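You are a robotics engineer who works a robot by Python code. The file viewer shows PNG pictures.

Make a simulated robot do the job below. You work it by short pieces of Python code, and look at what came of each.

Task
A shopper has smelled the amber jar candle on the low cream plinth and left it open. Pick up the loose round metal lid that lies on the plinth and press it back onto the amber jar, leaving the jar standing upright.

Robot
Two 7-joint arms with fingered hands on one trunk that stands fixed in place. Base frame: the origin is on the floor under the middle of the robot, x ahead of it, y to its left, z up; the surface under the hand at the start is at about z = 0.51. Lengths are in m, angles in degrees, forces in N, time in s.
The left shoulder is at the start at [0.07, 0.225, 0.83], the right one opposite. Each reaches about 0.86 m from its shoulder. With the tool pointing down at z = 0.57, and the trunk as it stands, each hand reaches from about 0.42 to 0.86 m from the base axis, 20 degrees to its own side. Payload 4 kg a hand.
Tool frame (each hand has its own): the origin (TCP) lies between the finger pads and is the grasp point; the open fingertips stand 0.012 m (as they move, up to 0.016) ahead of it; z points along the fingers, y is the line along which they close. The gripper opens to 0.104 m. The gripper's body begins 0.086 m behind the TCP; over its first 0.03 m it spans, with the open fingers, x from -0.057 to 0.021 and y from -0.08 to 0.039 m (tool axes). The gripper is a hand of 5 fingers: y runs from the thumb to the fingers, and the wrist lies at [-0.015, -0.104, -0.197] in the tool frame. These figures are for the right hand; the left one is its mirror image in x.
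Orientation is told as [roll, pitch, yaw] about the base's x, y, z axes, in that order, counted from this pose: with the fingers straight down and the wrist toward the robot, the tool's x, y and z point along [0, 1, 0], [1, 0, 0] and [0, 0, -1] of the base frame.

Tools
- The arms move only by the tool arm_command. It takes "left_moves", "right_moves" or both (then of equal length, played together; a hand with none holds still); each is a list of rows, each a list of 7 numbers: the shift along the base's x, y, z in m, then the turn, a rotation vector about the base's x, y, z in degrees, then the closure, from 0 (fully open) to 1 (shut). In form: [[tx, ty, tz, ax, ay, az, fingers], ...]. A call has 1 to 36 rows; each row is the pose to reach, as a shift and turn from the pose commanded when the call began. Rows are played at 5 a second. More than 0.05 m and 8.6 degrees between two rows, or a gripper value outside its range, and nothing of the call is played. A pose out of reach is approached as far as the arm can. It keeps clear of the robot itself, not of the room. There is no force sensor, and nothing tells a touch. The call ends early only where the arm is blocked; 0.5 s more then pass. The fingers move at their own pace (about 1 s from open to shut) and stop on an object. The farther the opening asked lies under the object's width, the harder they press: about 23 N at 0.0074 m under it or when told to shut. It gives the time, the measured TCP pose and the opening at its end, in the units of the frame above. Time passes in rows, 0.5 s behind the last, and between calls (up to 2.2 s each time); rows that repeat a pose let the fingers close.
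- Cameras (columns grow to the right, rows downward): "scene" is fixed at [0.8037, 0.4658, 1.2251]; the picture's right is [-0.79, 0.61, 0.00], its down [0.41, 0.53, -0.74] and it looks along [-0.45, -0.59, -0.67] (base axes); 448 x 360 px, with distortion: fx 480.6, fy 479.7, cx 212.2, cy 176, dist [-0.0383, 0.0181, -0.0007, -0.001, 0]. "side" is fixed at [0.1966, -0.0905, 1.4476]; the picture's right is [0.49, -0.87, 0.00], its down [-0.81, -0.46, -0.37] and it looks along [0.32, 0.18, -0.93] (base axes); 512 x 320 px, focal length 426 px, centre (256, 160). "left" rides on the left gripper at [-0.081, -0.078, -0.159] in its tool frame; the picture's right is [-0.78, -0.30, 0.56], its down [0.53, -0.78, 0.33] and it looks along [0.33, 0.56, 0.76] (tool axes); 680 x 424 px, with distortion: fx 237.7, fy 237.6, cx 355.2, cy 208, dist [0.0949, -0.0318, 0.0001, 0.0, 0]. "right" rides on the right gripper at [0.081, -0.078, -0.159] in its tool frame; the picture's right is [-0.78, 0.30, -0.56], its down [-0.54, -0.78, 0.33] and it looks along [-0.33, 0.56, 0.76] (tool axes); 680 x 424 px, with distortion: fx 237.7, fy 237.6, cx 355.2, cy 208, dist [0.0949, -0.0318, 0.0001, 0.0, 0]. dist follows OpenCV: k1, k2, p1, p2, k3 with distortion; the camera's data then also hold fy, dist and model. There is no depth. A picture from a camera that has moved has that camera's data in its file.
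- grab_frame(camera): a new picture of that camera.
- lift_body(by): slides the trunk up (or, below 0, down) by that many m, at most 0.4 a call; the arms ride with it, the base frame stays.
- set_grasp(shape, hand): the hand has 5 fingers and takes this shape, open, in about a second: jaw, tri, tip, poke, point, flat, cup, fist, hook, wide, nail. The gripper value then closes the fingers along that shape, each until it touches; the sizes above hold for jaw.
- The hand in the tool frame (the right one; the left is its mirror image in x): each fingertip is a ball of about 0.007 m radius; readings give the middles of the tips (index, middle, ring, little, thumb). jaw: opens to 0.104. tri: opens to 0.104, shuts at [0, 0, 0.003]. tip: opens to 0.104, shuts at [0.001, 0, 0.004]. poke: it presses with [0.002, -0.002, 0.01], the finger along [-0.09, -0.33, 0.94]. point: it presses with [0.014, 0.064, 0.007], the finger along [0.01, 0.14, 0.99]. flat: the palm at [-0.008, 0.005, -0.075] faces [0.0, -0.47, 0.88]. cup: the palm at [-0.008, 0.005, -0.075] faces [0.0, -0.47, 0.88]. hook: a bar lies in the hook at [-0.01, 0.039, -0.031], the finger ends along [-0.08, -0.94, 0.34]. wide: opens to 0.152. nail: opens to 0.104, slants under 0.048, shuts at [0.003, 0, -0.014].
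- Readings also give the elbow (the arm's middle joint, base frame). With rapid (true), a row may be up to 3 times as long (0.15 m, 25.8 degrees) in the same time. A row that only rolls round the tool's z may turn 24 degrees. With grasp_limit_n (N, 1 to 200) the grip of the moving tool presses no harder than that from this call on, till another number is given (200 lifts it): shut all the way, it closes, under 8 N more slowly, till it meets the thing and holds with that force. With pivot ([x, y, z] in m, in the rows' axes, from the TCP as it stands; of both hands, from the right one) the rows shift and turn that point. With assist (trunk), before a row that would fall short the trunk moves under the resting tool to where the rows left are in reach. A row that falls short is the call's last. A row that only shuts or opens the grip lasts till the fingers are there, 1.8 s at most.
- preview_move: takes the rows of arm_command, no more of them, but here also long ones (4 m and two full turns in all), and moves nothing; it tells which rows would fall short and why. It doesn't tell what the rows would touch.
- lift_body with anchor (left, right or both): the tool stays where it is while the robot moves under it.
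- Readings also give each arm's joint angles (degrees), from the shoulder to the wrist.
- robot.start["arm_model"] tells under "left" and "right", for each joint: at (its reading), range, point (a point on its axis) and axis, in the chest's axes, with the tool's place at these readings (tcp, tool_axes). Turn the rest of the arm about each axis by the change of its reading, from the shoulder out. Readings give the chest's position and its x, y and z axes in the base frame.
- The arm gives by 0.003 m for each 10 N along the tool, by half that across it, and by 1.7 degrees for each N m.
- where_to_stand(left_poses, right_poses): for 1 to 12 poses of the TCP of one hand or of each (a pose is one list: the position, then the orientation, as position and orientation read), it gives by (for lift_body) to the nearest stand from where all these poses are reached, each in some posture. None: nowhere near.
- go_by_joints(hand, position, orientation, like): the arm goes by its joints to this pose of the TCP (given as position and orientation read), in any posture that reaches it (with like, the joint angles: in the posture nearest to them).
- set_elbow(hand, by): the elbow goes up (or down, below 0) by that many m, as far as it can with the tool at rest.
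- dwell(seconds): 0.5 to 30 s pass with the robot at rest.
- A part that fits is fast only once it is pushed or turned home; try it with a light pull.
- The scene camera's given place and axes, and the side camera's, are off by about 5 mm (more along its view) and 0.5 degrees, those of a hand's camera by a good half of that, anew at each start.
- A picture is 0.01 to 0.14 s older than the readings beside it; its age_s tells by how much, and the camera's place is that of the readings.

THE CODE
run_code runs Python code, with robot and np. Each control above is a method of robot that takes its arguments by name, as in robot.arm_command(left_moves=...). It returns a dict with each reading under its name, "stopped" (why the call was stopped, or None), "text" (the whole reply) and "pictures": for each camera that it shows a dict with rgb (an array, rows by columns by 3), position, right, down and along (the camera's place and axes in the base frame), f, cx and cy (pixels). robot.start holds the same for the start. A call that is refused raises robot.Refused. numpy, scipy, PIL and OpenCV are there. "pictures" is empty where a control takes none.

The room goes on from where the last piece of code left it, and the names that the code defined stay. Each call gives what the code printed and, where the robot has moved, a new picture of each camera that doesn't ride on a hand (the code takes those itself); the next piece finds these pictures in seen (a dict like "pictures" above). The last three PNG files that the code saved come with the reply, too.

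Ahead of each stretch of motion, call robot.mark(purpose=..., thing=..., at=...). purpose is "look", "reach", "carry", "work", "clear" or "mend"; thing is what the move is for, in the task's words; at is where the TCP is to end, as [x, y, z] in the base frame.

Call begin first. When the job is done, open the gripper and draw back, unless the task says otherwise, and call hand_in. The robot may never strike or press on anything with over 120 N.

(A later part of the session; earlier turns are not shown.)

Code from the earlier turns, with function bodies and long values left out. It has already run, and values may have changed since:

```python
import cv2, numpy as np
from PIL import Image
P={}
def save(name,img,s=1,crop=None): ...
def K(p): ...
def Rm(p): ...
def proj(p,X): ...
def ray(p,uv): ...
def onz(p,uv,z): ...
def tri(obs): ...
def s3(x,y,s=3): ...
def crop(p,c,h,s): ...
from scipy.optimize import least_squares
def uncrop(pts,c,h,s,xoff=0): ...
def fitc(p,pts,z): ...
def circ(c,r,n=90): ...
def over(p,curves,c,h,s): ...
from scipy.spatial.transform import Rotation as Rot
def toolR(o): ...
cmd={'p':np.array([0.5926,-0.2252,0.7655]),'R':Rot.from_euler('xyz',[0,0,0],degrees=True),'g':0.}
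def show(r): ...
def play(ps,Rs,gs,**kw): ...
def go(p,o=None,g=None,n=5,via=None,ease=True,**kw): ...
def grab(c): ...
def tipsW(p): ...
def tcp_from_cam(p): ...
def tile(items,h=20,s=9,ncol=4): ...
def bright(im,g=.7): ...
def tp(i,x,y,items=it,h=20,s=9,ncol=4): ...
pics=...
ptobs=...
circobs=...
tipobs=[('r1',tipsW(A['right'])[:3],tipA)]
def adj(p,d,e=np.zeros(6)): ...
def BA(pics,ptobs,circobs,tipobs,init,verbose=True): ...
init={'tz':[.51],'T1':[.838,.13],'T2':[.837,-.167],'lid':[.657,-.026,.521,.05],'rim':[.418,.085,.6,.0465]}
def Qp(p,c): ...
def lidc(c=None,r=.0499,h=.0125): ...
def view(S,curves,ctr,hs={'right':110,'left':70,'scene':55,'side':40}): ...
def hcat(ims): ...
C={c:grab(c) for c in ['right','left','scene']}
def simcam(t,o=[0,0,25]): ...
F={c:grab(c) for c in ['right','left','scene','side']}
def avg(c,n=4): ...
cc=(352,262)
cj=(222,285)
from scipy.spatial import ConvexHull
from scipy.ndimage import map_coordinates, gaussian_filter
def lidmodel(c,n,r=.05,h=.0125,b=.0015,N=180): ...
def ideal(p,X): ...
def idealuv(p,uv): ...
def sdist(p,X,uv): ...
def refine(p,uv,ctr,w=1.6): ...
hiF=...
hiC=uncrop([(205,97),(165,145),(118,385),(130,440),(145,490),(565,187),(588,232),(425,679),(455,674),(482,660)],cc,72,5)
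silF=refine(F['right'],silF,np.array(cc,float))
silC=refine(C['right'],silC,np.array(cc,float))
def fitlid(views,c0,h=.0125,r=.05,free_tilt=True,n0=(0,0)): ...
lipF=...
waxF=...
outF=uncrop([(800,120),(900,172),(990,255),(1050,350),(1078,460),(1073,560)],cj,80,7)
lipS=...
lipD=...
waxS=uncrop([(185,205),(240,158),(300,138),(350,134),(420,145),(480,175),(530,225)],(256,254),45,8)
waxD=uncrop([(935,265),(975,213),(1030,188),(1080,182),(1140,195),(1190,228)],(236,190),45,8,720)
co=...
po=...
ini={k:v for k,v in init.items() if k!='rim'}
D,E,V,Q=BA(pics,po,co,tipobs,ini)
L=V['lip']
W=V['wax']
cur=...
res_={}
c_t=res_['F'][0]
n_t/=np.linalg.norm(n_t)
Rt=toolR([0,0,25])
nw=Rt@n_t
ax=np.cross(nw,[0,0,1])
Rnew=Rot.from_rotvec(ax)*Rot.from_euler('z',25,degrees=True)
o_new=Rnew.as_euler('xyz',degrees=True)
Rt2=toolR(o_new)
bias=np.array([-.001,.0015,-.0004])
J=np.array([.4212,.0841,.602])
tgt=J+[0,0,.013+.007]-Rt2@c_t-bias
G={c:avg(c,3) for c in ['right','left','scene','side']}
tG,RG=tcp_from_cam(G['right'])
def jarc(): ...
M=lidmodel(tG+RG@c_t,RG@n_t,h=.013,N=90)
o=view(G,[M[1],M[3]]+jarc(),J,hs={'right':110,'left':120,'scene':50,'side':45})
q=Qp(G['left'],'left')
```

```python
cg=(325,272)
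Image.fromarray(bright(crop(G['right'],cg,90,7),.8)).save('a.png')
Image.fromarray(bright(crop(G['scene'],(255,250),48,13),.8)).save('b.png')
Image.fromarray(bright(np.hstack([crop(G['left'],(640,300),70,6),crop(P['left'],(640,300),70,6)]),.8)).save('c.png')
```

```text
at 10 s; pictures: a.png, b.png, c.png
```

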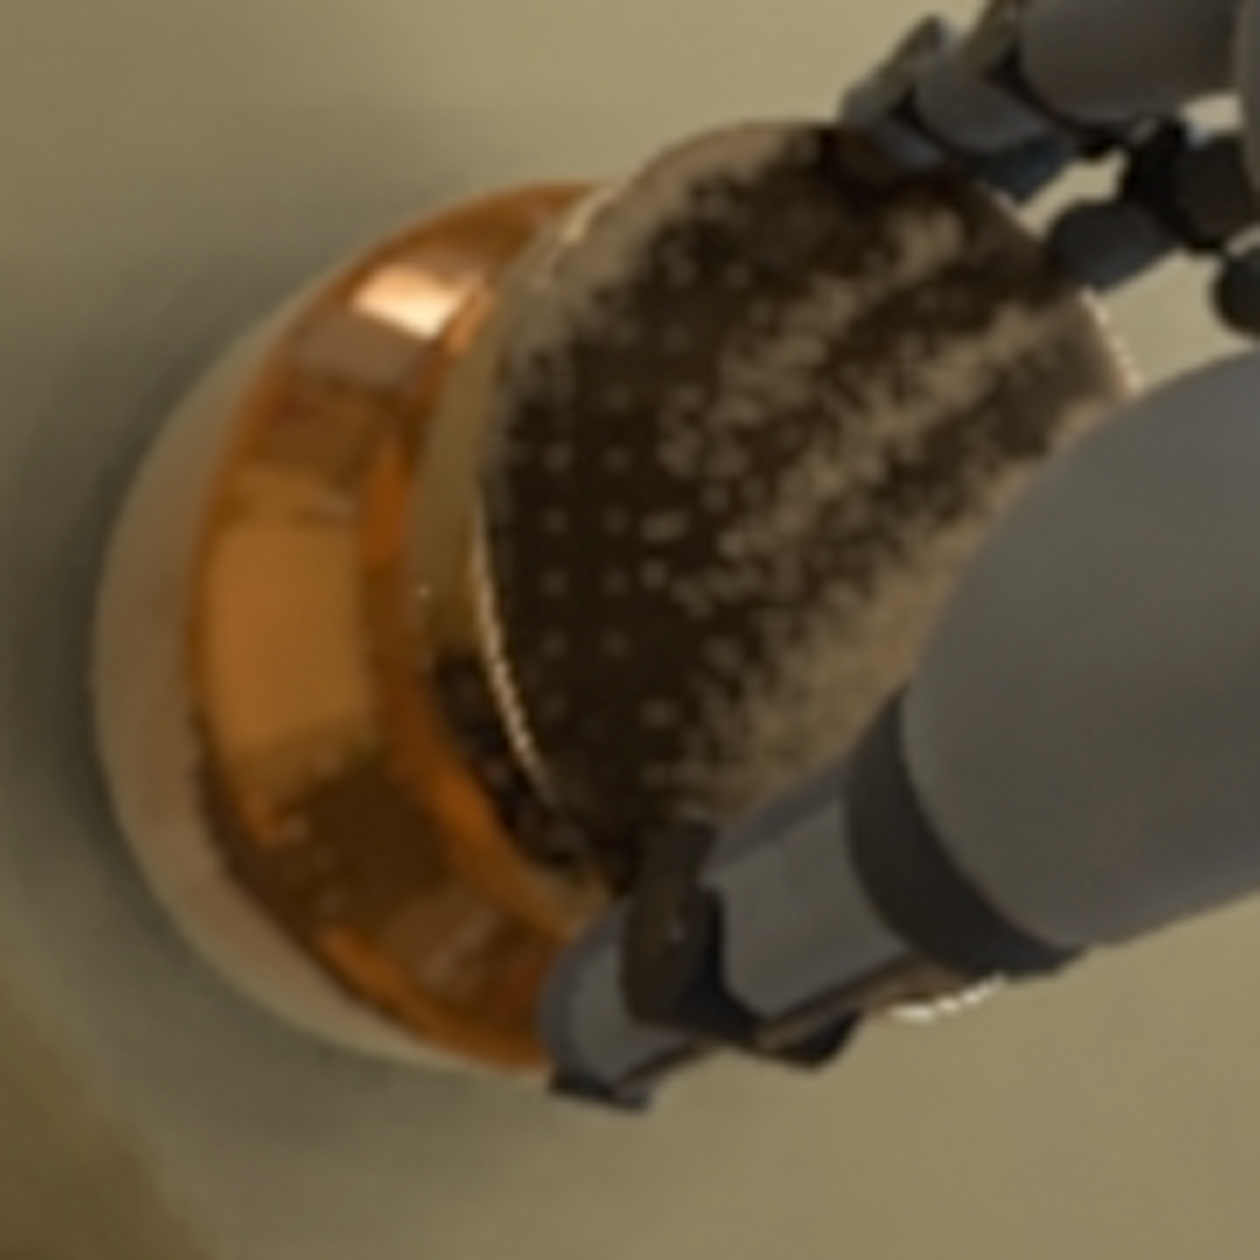

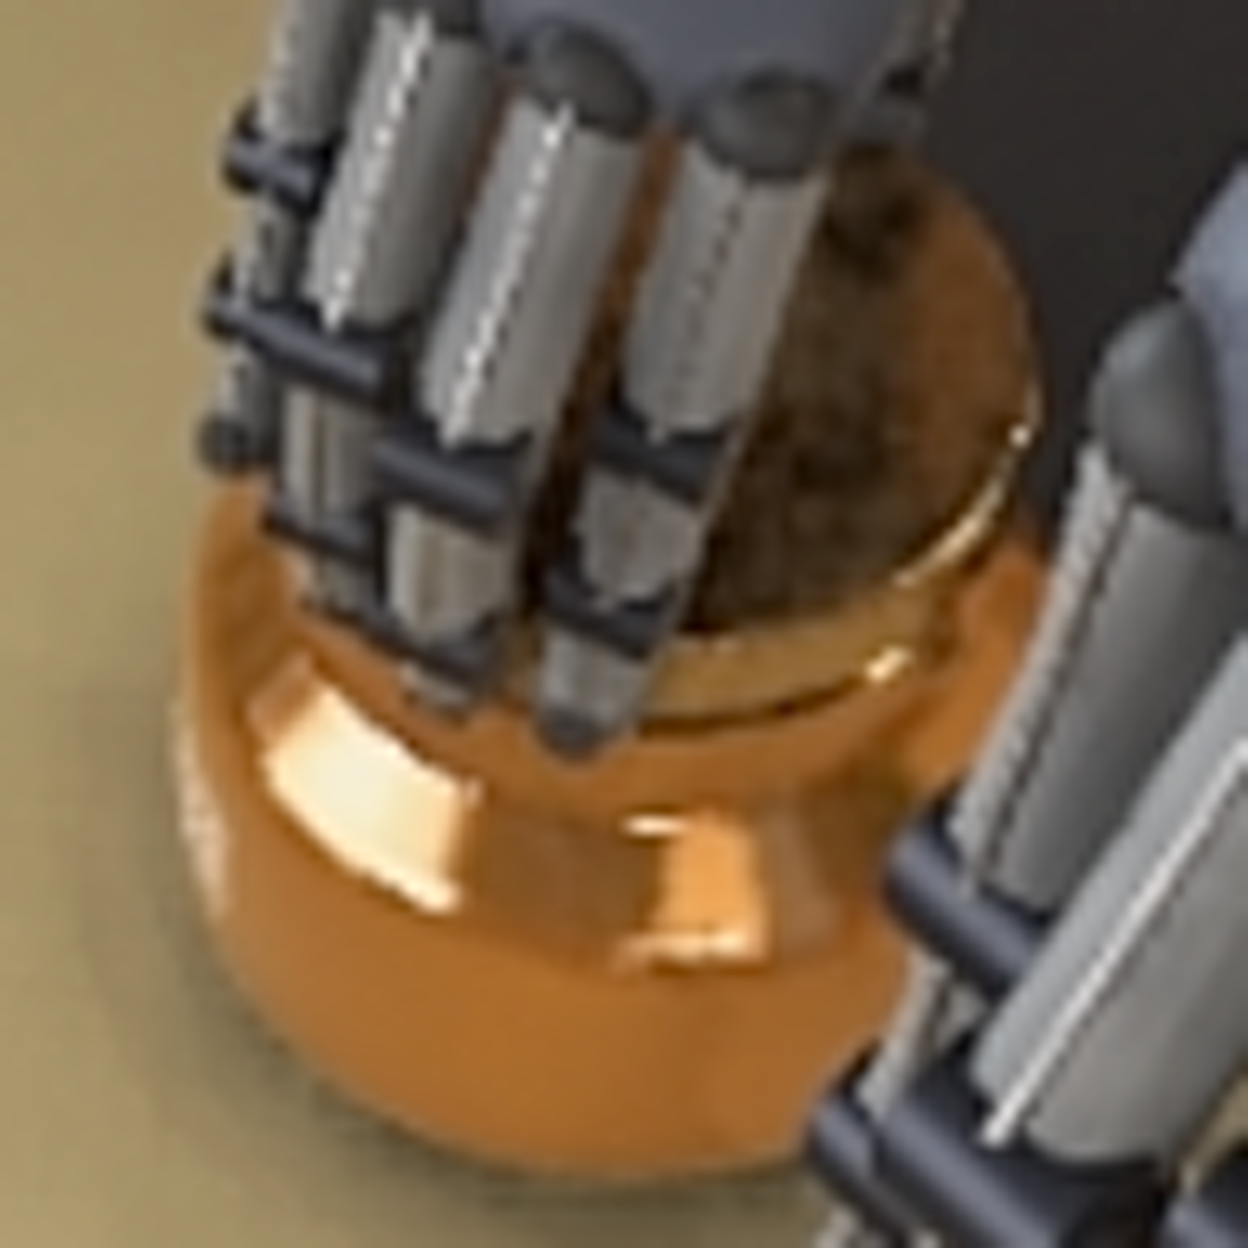

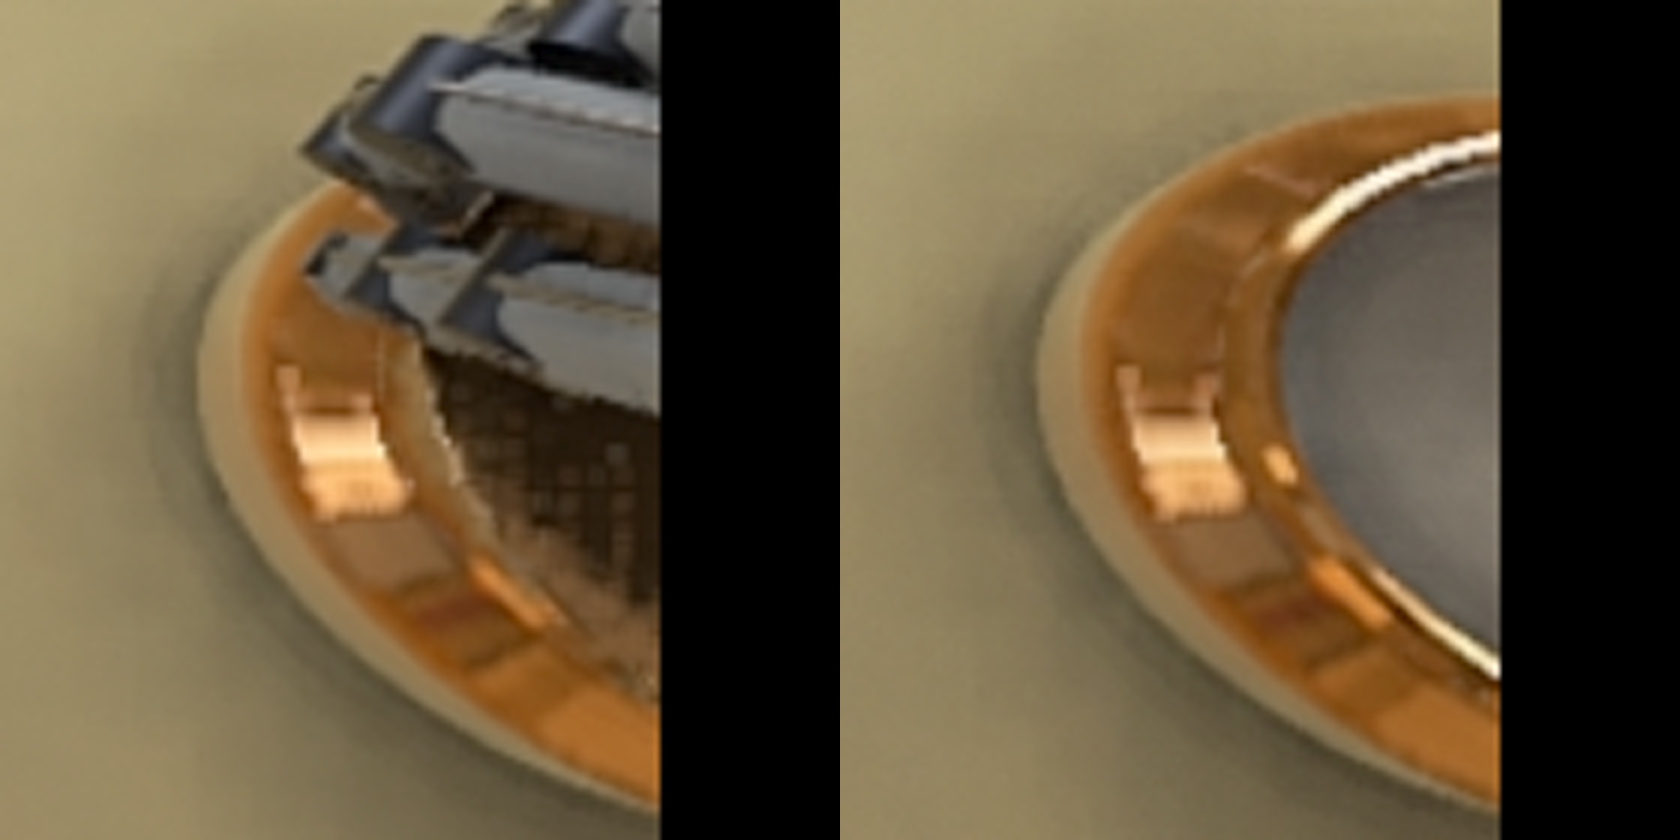

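```python
views={'r3':Qp(F['right'],'right'),'r4':Qp(G['right'],'right'),'scene':Qp(G['scene'],'scene'),'side':Qp(G['side'],'side'),'left':Qp(G['left'],'left')}
jsil={'r4':uncrop([(590,181),(520,185),(450,204),(370,247),(300,295),(240,342),(170,410),(120,505),(95,620),(98,730),(125,830),(175,920),(240,985),(320,1032),(420,1064),(520,1083)],cg,90,7),
'scene':np.vstack([uncrop([(210,490),(188,570),(175,690),(180,790),(205,900),(260,985),(340,1060),(440,1128),(560,1170),(680,1175),(780,1155)],(255,250),48,13),uncrop([(600,278),(612,298)],(256,254),45,8)]),
'left':uncrop([(1480,95),(1380,102),(1270,130),(1170,182),(1100,240),(1055,300),(1038,380),(1052,460),(1100,555),(1170,635),(1260,705),(1370,768),(1480,810)],(640,300),70,6,840),
'side':uncrop([(858,370),(870,290),(900,235),(1250,222),(1290,290),(1303,370),(1295,440),(1255,525),(1180,585),(1090,606),(1000,592),(930,545),(880,470)],(236,190),45,8,720),
'r3':uncrop([(500,175),(380,220),(260,305),(150,430),(85,545),(55,680),(75,820),(140,935),(250,1025),(380,1072),(500,1080),(650,1050),(800,970),(930,870),(1020,740)],(215,290),100,6)}
neck={'r4':uncrop([(440,340),(362,520),(365,640),(400,770),(470,870),(550,925)],cg,90,7),'scene':uncrop([(305,660),(390,745),(470,790),(660,825),(740,820)],(255,250),48,13),'left':uncrop([(1245,280),(1222,350),(1218,420),(1245,490),(1310,570),(1380,630)],(640,300),70,6,840)}
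lipo={'r3':lipF,'scene':lipS,'side':lipD,'left':uncrop([(1490,142),(1420,163),(1350,198),(1297,240),(1280,465),(1380,578),(1440,630),(1490,665)],(640,300),70,6,840)}
waxo={'r3':waxF,'scene':waxS,'side':waxD}
wicko={k:uv for n,k,uv in po if n=='wick'}
lsil={'r4':uncrop([(650,158),(700,131),(760,120),(810,122),(1040,232),(500,280),(450,370),(420,470),(412,560),(430,670),(455,750),(500,830),(550,875)],cg,90,7),
'scene':uncrop([(900,150),(960,200),(1005,260),(1030,330),(1042,400),(660,722),(740,715),(810,695),(985,555)],(255,250),48,13),
'left':uncrop([(388,360),(400,430),(430,500),(470,555),(560,635)],(640,300),70,6)}
lhi={'r4':uncrop([(595,205),(570,235),(480,570),(495,660),(520,740),(1092,305),(1122,360),(915,1012),(960,1000),(995,983)],cg,90,7),
'scene':uncrop([(1020,435),(990,500),(950,548),(905,578),(720,643)],(255,250),48,13),
'left':uncrop([(425,380),(438,430),(458,478),(480,205)],(640,300),70,6),
'side':uncrop([(1232,248),(1256,315),(1264,340)],proj(views['side'],J)[0],45,8,700)}
vk=list(views)
def joint(views,lsil,lhi,jsil,neck,l0,use=None,tiltprior=(0,0,.02)):
    vk=list(views)
    x0=np.r_[np.zeros(6*len(vk)),[.0585,.570,.525,.0585, .047,.586, .0446,.6003,.0439,.579,.58],l0,0,0,.05,.013]
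    def un(x):
        Qs={k:adj(views[k],x[6*i:6*i+6]) for i,k in enumerate(vk)};return Qs,x[6*len(vk):6*len(vk)+11],x[-7:]
    def f(x,parts=False):
        Qs,j,l=un(x);res={'pr':x[:6*len(vk)]/np.tile([.0015]*3+[.003]*3,len(vk))}
        body=np.vstack([circ([*J[:2],j[1]],j[0],180),circ([*J[:2],j[2]],j[3],180),circ([*J[:2],j[1]+.003],j[0]-.0015,180)])
        for k in jsil: res['js'+k]=sdist(Qs[k],body,jsil[k])/.6
        for k in neck: res['nk'+k]=sdist(Qs[k],circ([*J[:2],j[5]],j[4],180),neck[k])/1.
        for k in lipo: res['lip'+k]=sdist(Qs[k],circ([*J[:2],j[7]],j[6],180),lipo[k])/1.
        for k in waxo: res['wx'+k]=sdist(Qs[k],circ([*J[:2],j[9]],j[8],180),waxo[k])/.7
        for k in wicko: res['wk'+k]=(proj(Qs[k],[*J[:2],j[10]])[0]-wicko[k])/.5
        M=lidmodel(l[:3],[l[3],l[4],1],l[5],l[6])
        for k in lsil:
            if use is None or k in use: res['ls'+k]=sdist(Qs[k],np.vstack(M),lsil[k])/.6
        for k in lhi:
            if use is None or k in use: res['lh'+k]=sdist(Qs[k],M[1],lhi[k])/.6
        res['lp']=np.array([(l[5]-.05)/.0003,(l[6]-.013)/.0007,(l[3]-tiltprior[0])/tiltprior[2],(l[4]-tiltprior[1])/tiltprior[2]])
        return res if parts else np.concatenate(list(res.values()))
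    s=least_squares(f,x0,x_scale=.001,loss='soft_l1',max_nfev=40)
    Qs,j,l=un(s.x);sd=np.sqrt(np.diag(np.linalg.inv(s.jac.T@s.jac)))
    print('jar',np.round(j,4));print('lid - J mm',np.round((l[:3]-J)*1e3,2),'+-',np.round(sd[-7:-4]*1e3,2),'tilt',np.round(np.degrees(l[3:5]),2),np.round(l[5:],4))
    print({k:round(float(np.sqrt((v**2).mean())),2) for k,v in f(s.x,True).items()})
    return Qs,j,l
Qs,jj,ll=joint(views,lsil,lhi,jsil,neck,tG+RG@c_t)
_=joint(views,lsil,lhi,jsil,neck,tG+RG@c_t,use=['r4'])
_=joint(views,lsil,lhi,jsil,neck,tG+RG@c_t,use=['scene','left','side'])
```

```text
jar [0.0605 0.5618 0.5241 0.0602 0.0458 0.5796 0.0448 0.6003 0.0439 0.5791
 0.5793]
lid - J mm [-0.47 -0.21 19.52] +- [0.3  0.32 1.54] tilt [-0.22 -0.18] [0.05   0.0143]
{'pr': 0.35, 'jsr4': 0.61, 'jsscene': 1.15, 'jsleft': 0.57, 'jsside': 0.23, 'jsr3': 0.98, 'nkr4': 0.26, 'nkscene': 0.44, 'nkleft': 0.52, 'lipr3': 1.22, 'lipscene': 0.43, 'lipside': 0.43, 'lipleft': 1.21, 'wxr3': 0.75, 'wxscene': 0.32, 'wxside': 0.42, 'wkr3': 0.46, 'wkscene': 0.06, 'wkside': 0.53, 'lsr4': 1.14, 'lsscene': 0.65, 'lsleft': 0.98, 'lhr4': 0.24, 'lhscene': 0.26, 'lhleft': 0.55, 'lhside': 0.5, 'lp': 0.91}
jar [0.0605 0.5618 0.5241 0.0602 0.0458 0.5796 0.0448 0.6003 0.0439 0.5791
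 0.5793]
lid - J mm [-0.63 -0.28 19.88] +- [1.   0.56 1.73] tilt [-0.3  -0.22] [0.05   0.0137]
{'pr': 0.34, 'jsr4': 0.6, 'jsscene': 1.14, 'jsleft': 0.58, 'jsside': 0.24, 'jsr3': 0.98, 'nkr4': 0.3, 'nkscene': 0.44, 'nkleft': 0.53, 'lipr3': 1.23, 'lipscene': 0.43, 'lipside': 0.43, 'lipleft': 1.15, 'wxr3': 0.74, 'wxscene': 0.31, 'wxside': 0.41, 'wkr3': 0.45, 'wkscene': 0.02, 'wkside': 0.54, 'lsr4': 1.12, 'lhr4': 0.24, 'lp': 0.51}
jar [0.0605 0.5619 0.5241 0.0601 0.0457 0.5797 0.0448 0.6004 0.0439 0.5792
 0.5794]
lid - J mm [-0.77 -0.3  18.9 ] +- [0.57 0.62 2.2 ] tilt [ 0.21 -0.61] [0.0501 0.0141]
{'pr': 0.33, 'jsr4': 0.61, 'jsscene': 1.14, 'jsleft': 0.57, 'jsside': 0.26, 'jsr3': 0.98, 'nkr4': 0.3, 'nkscene': 0.44, 'nkleft': 0.52, 'lipr3': 1.22, 'lipscene': 0.43, 'lipside': 0.43, 'lipleft': 1.18, 'wxr3': 0.75, 'wxscene': 0.31, 'wxside': 0.43, 'wkr3': 0.45, 'wkscene': 0.02, 'wkside': 0.55, 'lsscene': 0.61, 'lsleft': 1.0, 'lhscene': 0.26, 'lhleft': 0.46, 'lhside': 0.52, 'lp': 0.87}
at 10 s; pictures: none, as the robot has not moved
```

```python
p0=cmd['p'].copy()
robot.mark(purpose='work',thing='round metal lid onto the amber jar',at=[float(p0[0]),float(p0[1]),0.600])
dz=[.004,.008,.012,.016,.019,.022]
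last=play([p0+[.0005,.0002,-d] for d in dz],[cmd['R']]*6,[cmd['g']]*6)
H={c:avg(c,3) for c in ['right','left','scene']}
print(tcp_from_cam(H['right'])[0],cmd['p'])
Image.fromarray(bright(crop(H['right'],cg,90,7),.8)).save('a.png')
Image.fromarray(bright(crop(H['scene'],(255,250),48,13),.8)).save('b.png')
Image.fromarray(bright(crop(H['left'],(640,300),70,6),.8)).save('c.png')
```

```text
t 11.7
stopped None
right_position [0.4179, 0.091, 0.6032]
right_orientation [-2.5, -0.1, 24.8]
right_grip_width 0.0968
right_fingertips [[0.0046, 0.0542, 0.0035], [-0.0113, 0.057, 0.0035], [-0.0262, 0.0529, 0.0003], [-0.0427, 0.05, -0.0151], [-0.0006, -0.0534, 0.0029]]
right_joint angles [77.5, 9.5, -85.0, 116.7, -136.7, 93.0, -103.4]
right_elbow [0.3913, -0.2606, 0.7619]
chest position [-0.0003, -0.0006, 0.8288]
right [0. 0. 0.]
left [5.55111512e-17 0.00000000e+00 0.00000000e+00]
scene [0. 0. 0.]
[0.4178509  0.09078152 0.60175648] [0.41809933 0.09082356 0.59992396]
at 12 s; pictures: scene, side, a.png, b.png, c.png
```

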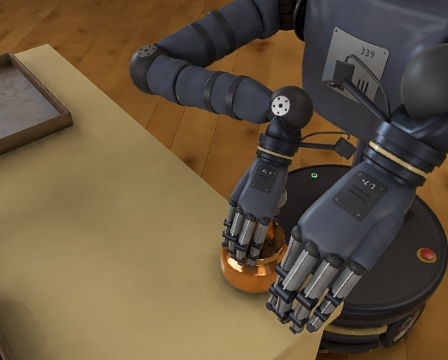

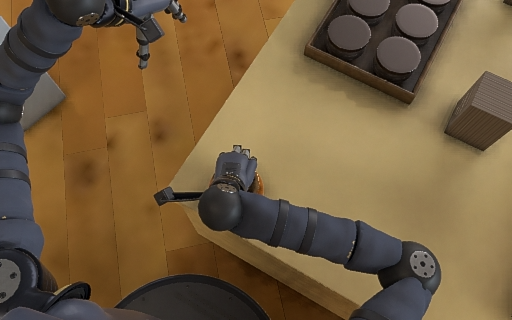

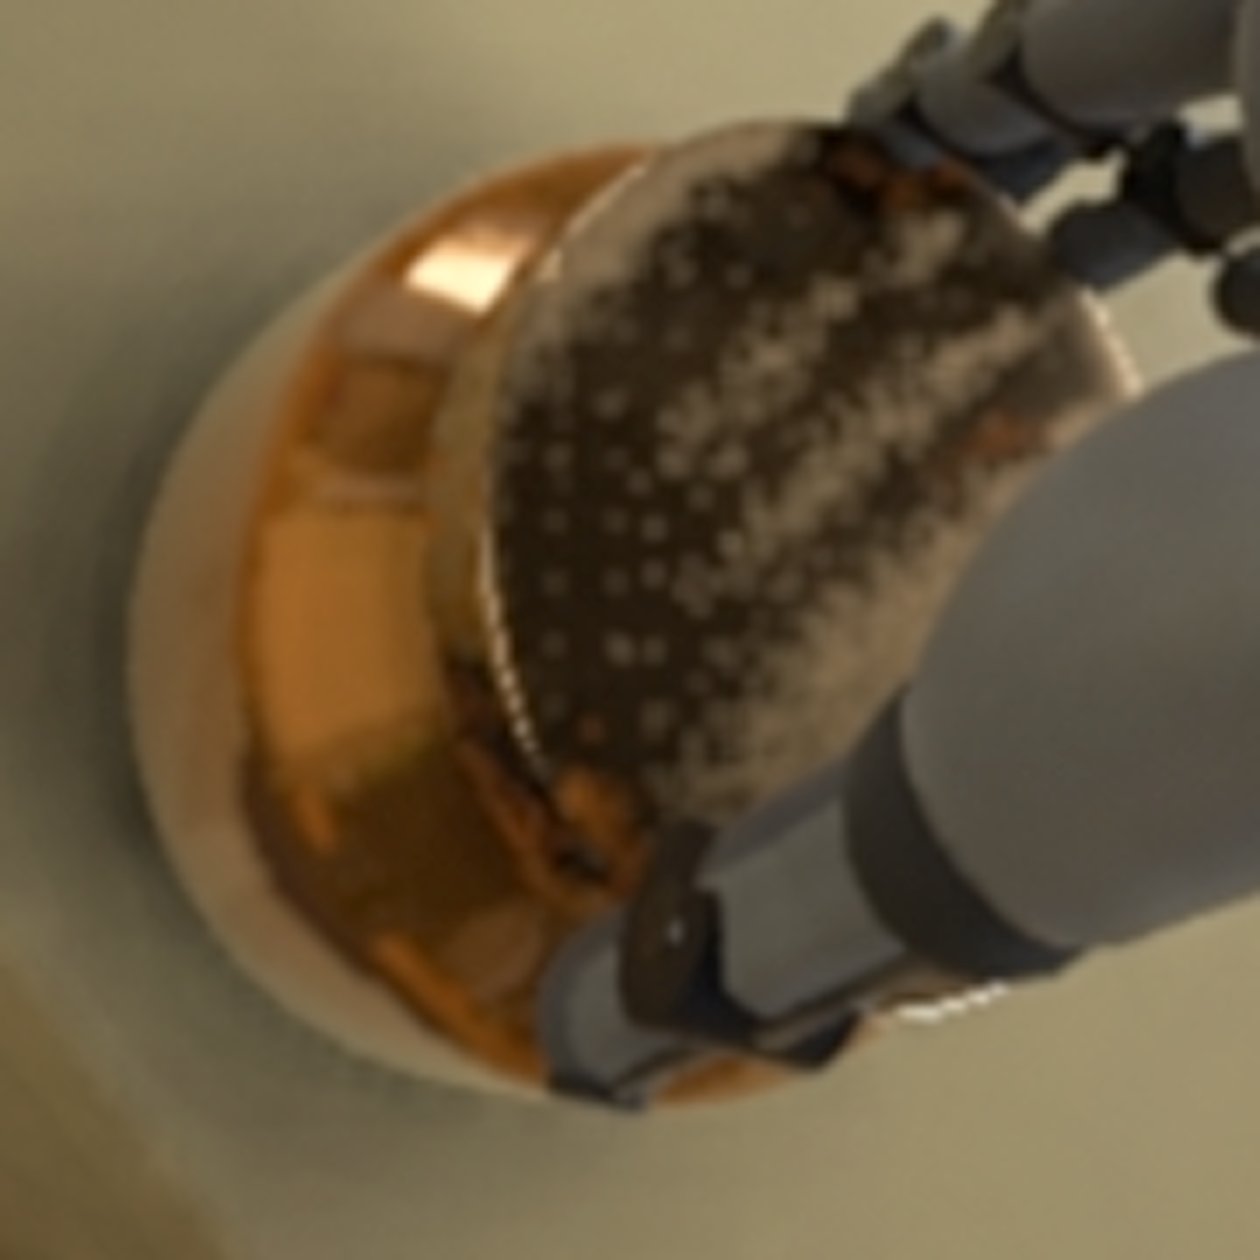

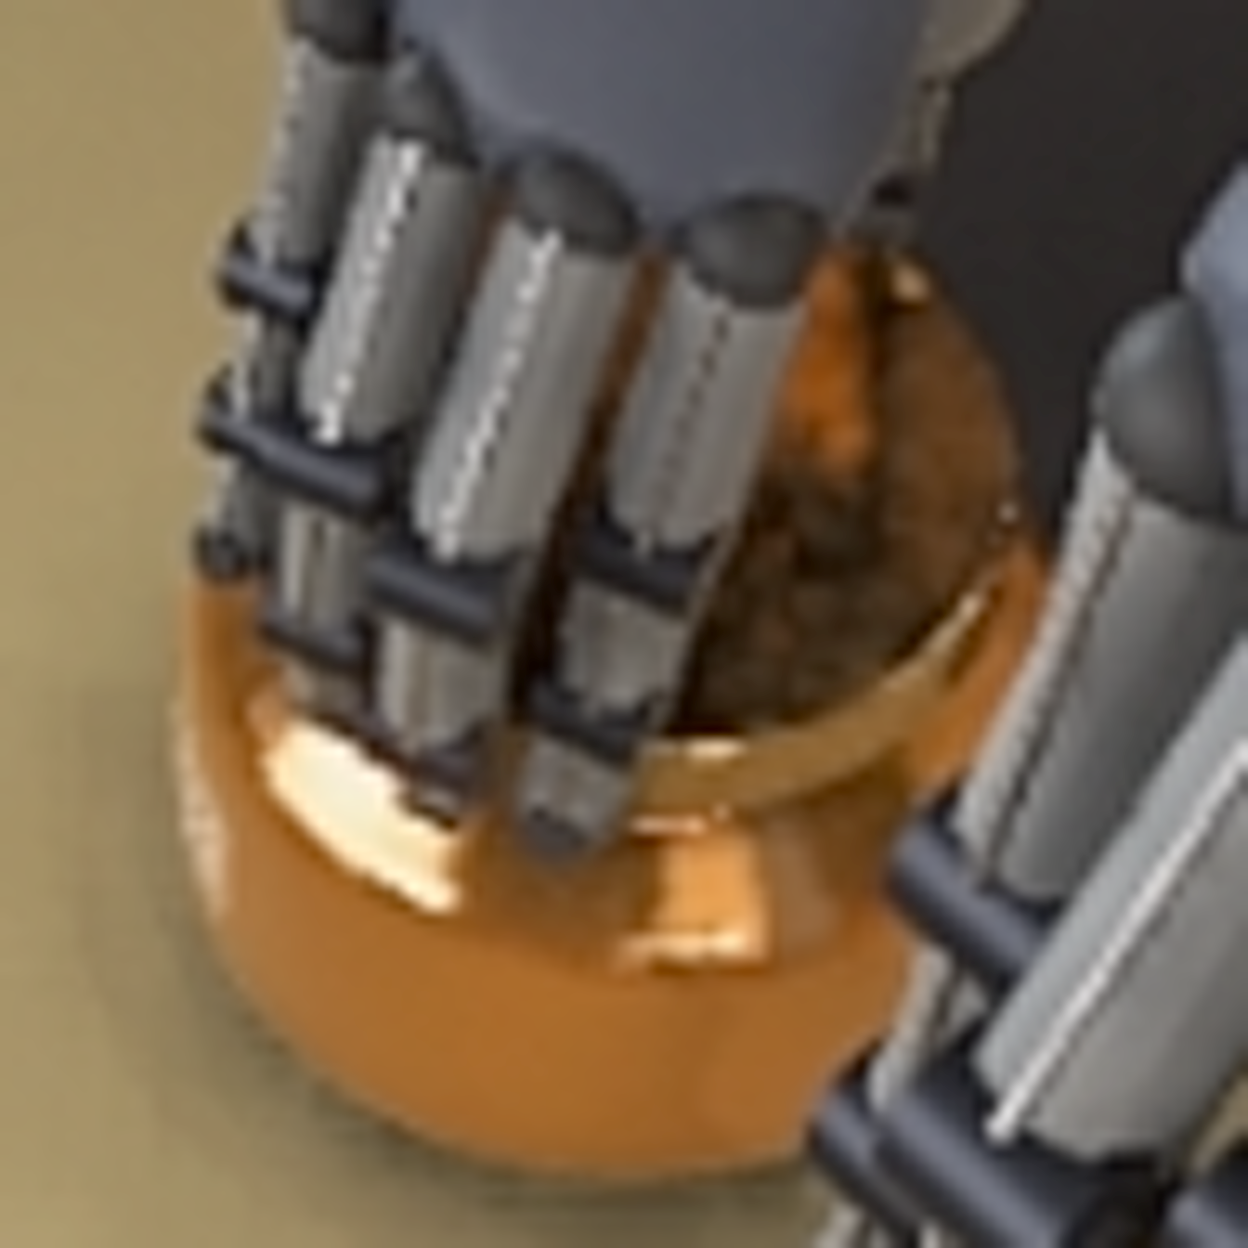

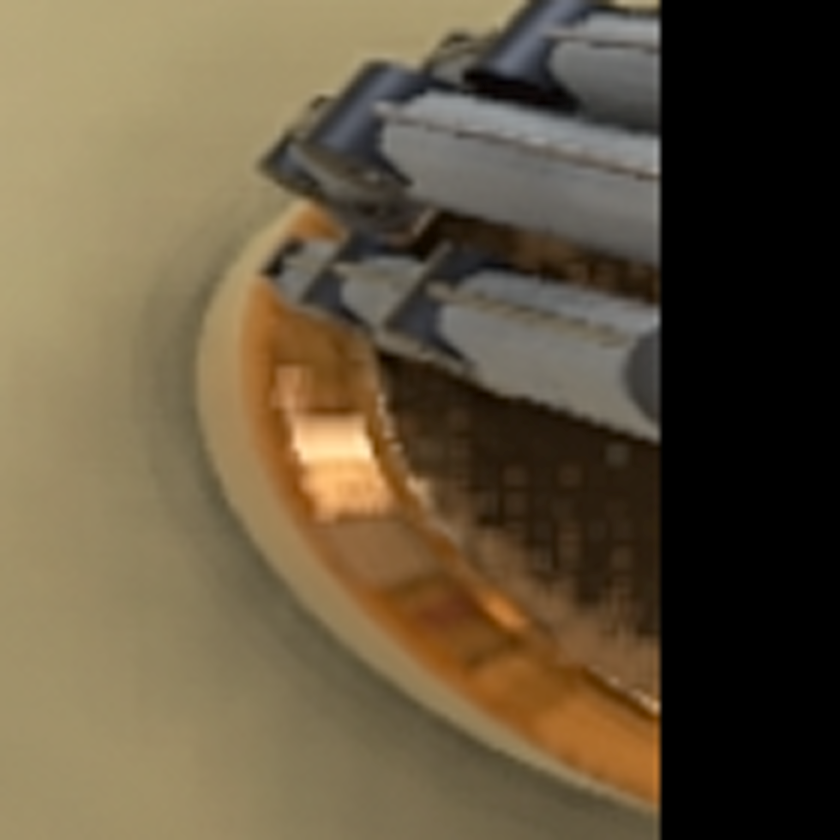

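```python
p1=cmd['p'].copy()
last=play([p1-[0,0,d] for d in [.003,.006,.008]],[cmd['R']]*3,[cmd['g']]*3)
I={c:avg(c,3) for c in ['right','left','scene']}
print(tcp_from_cam(I['right'])[0],cmd['p'])
Image.fromarray(bright(crop(I['right'],cg,90,7),.8)).save('a.png')
Image.fromarray(bright(crop(I['scene'],(255,250),48,13),.8)).save('b.png')
Image.fromarray(bright(crop(I['left'],(640,300),70,6),.8)).save('c.png')
```

```text
t 12.7
stopped None
right_position [0.4189, 0.0931, 0.6006]
right_orientation [-2.3, -0.5, 24.9]
right_grip_width 0.0956
right_fingertips [[0.0048, 0.0529, 0.0036], [-0.0117, 0.056, 0.0039], [-0.0287, 0.0534, -0.0001], [-0.0427, 0.05, -0.0151], [-0.0007, -0.0532, 0.0026]]
right_joint angles [77.4, 9.4, -85.4, 116.6, -137.4, 92.7, -103.2]
right_elbow [0.3889, -0.259, 0.7625]
chest position [-0.0006, -0.0004, 0.8287]
right [0.00000000e+00 0.00000000e+00 1.11022302e-16]
left [0.00000000e+00 0.00000000e+00 1.11022302e-16]
scene [0. 0. 0.]
[0.41863674 0.09225325 0.60133961] [0.41809933 0.09082356 0.59192396]
at 13 s; pictures: scene, side, a.png, b.png, c.png
```

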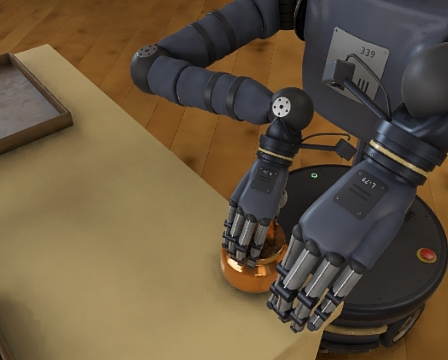

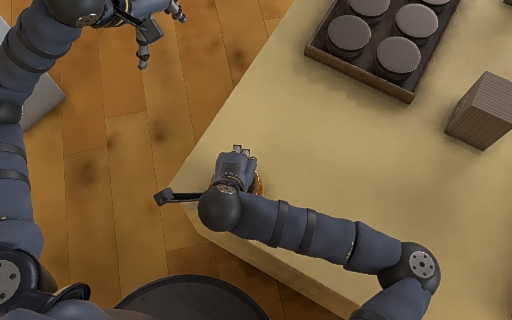

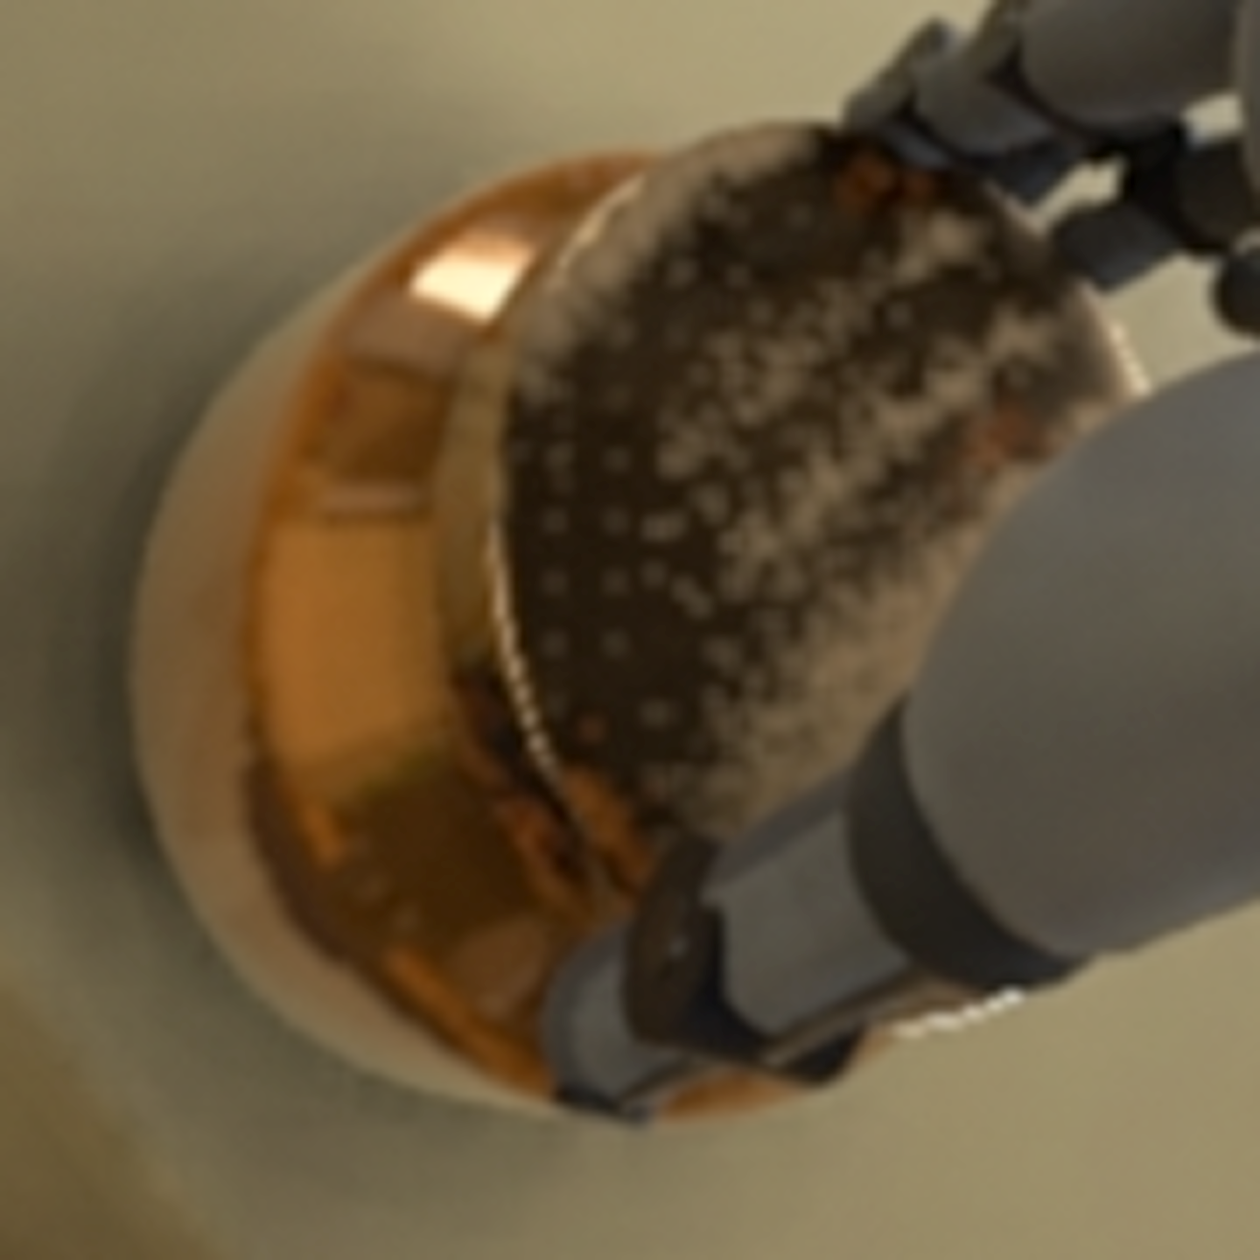

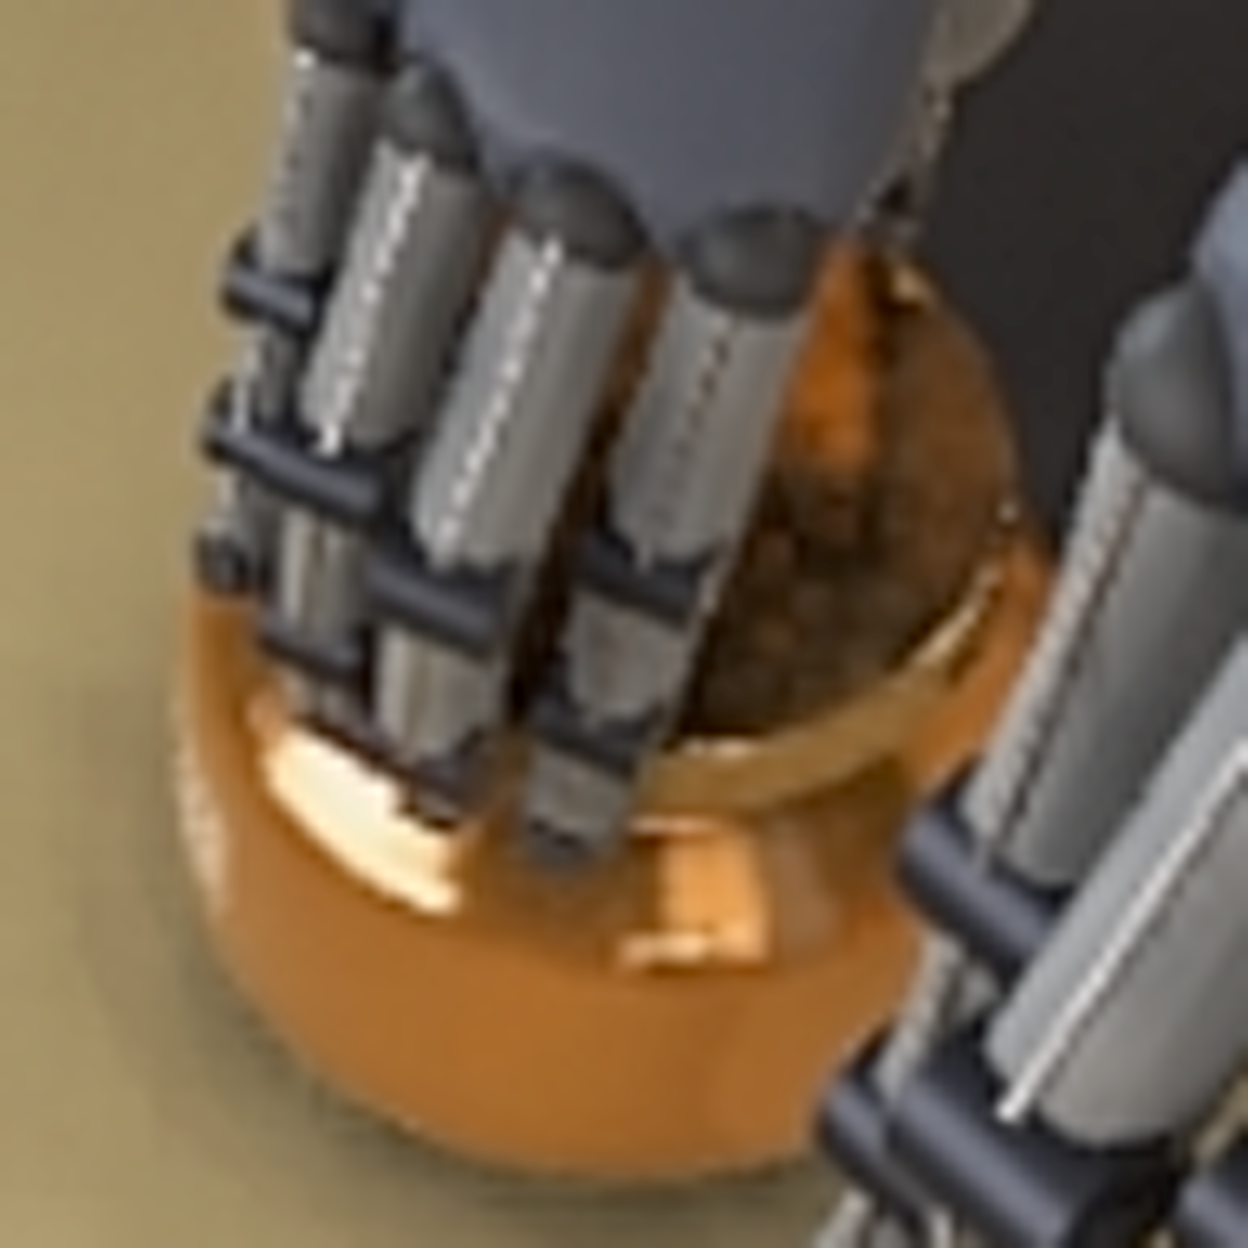

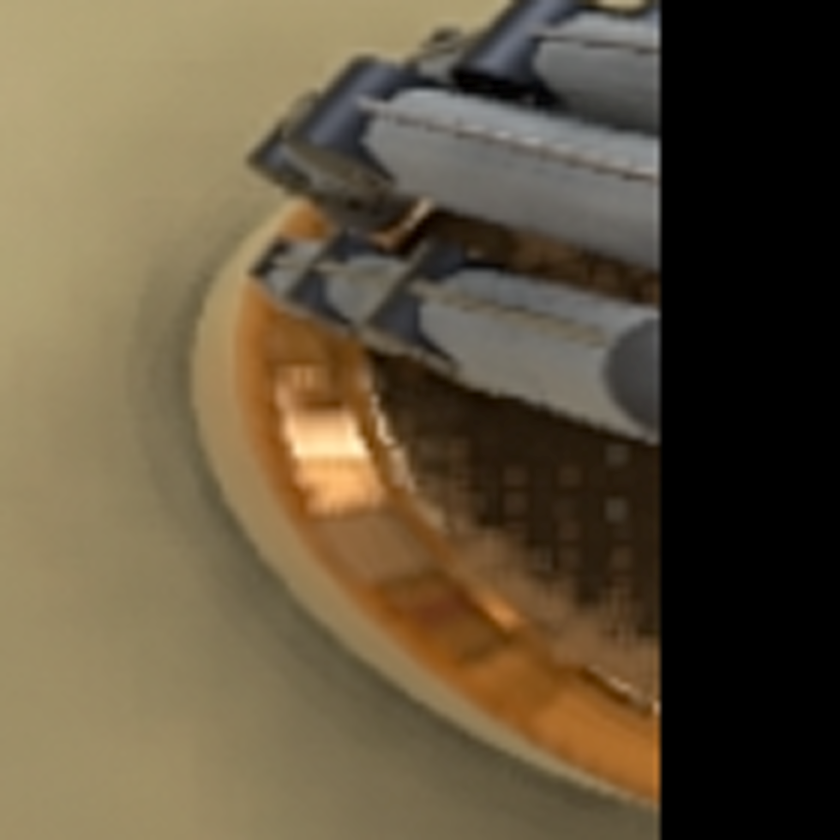

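```python
p2=cmd['p'].copy()
last=play([np.r_[p2[:2],z] for z in [.598,.603,.6075]],[cmd['R']]*3,[cmd['g']]*3)
Kk={c:avg(c,3) for c in ['right','left','scene']}
print(tcp_from_cam(Kk['right'])[0],cmd['p'])
Image.fromarray(bright(np.hstack([crop(H['right'],cg,90,4),crop(Kk['right'],cg,90,4)]),.8)).save('a.png')
Image.fromarray(bright(np.hstack([crop(H['scene'],(255,255),48,8),crop(Kk['scene'],(255,255),48,8)]),.8)).save('b.png')
def shift(a,b,box):
    x0,y0,x1,y1=box;A_=cv2.cvtColor(a['rgb'],cv2.COLOR_RGB2GRAY).astype(np.float32);B_=cv2.cvtColor(b['rgb'],cv2.COLOR_RGB2GRAY).astype(np.float32)
    w=np.array([[1,0,x0],[0,1,y0]],np.float32);c,w=cv2.findTransformECC(A_[y0:y1,x0:x1],B_,w,cv2.MOTION_TRANSLATION,(3,100,1e-6),None,1)
    return np.round(w[:,2]-[x0,y0],2),round(c,3)
for nm,S in [('G',G),('H',H),('I',I),('K',Kk)]:
    print(nm,'jar body',shift(P['scene'],S['scene'],(218,268,266,296)),'lid edge',shift(H['scene'],S['scene'],(259,248,280,264)))
```

```text
t 13.7
stopped None
right_position [0.4163, 0.0917, 0.6076]
right_orientation [-2.4, 0.0, 25.0]
right_grip_width 0.0952
right_fingertips [[0.0061, 0.0534, 0.004], [-0.012, 0.0566, 0.0039], [-0.0278, 0.0536, 0.0016], [-0.0427, 0.05, -0.0151], [-0.0007, -0.0532, 0.0029]]
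right_joint angles [78.3, 9.4, -84.5, 116.8, -135.7, 93.3, -103.3]
right_elbow [0.3913, -0.2625, 0.7641]
chest position [0.0002, -0.0003, 0.8295]
right [0. 0. 0.]
left [5.55111512e-17 0.00000000e+00 0.00000000e+00]
scene [0. 0. 0.]
[0.41723663 0.0907778  0.60776711] [0.41809933 0.09082356 0.6075    ]
G jar body (array([ 0.02, -0.01]), 0.999) lid edge (array([-2.69, -0.28]), 0.396)
H jar body (array([0.04, 0.03]), 0.992) lid edge (array([0., 0.]), 1.0)
I jar body (array([0.02, 0.2 ]), 0.975) lid edge (array([0.23, 0.15]), 0.952)
K jar body (array([-0.07,  0.06]), 0.993) lid edge (array([ 0.03, -1.56]), 0.893)
at 14 s; pictures: scene, side, a.png, b.png
```

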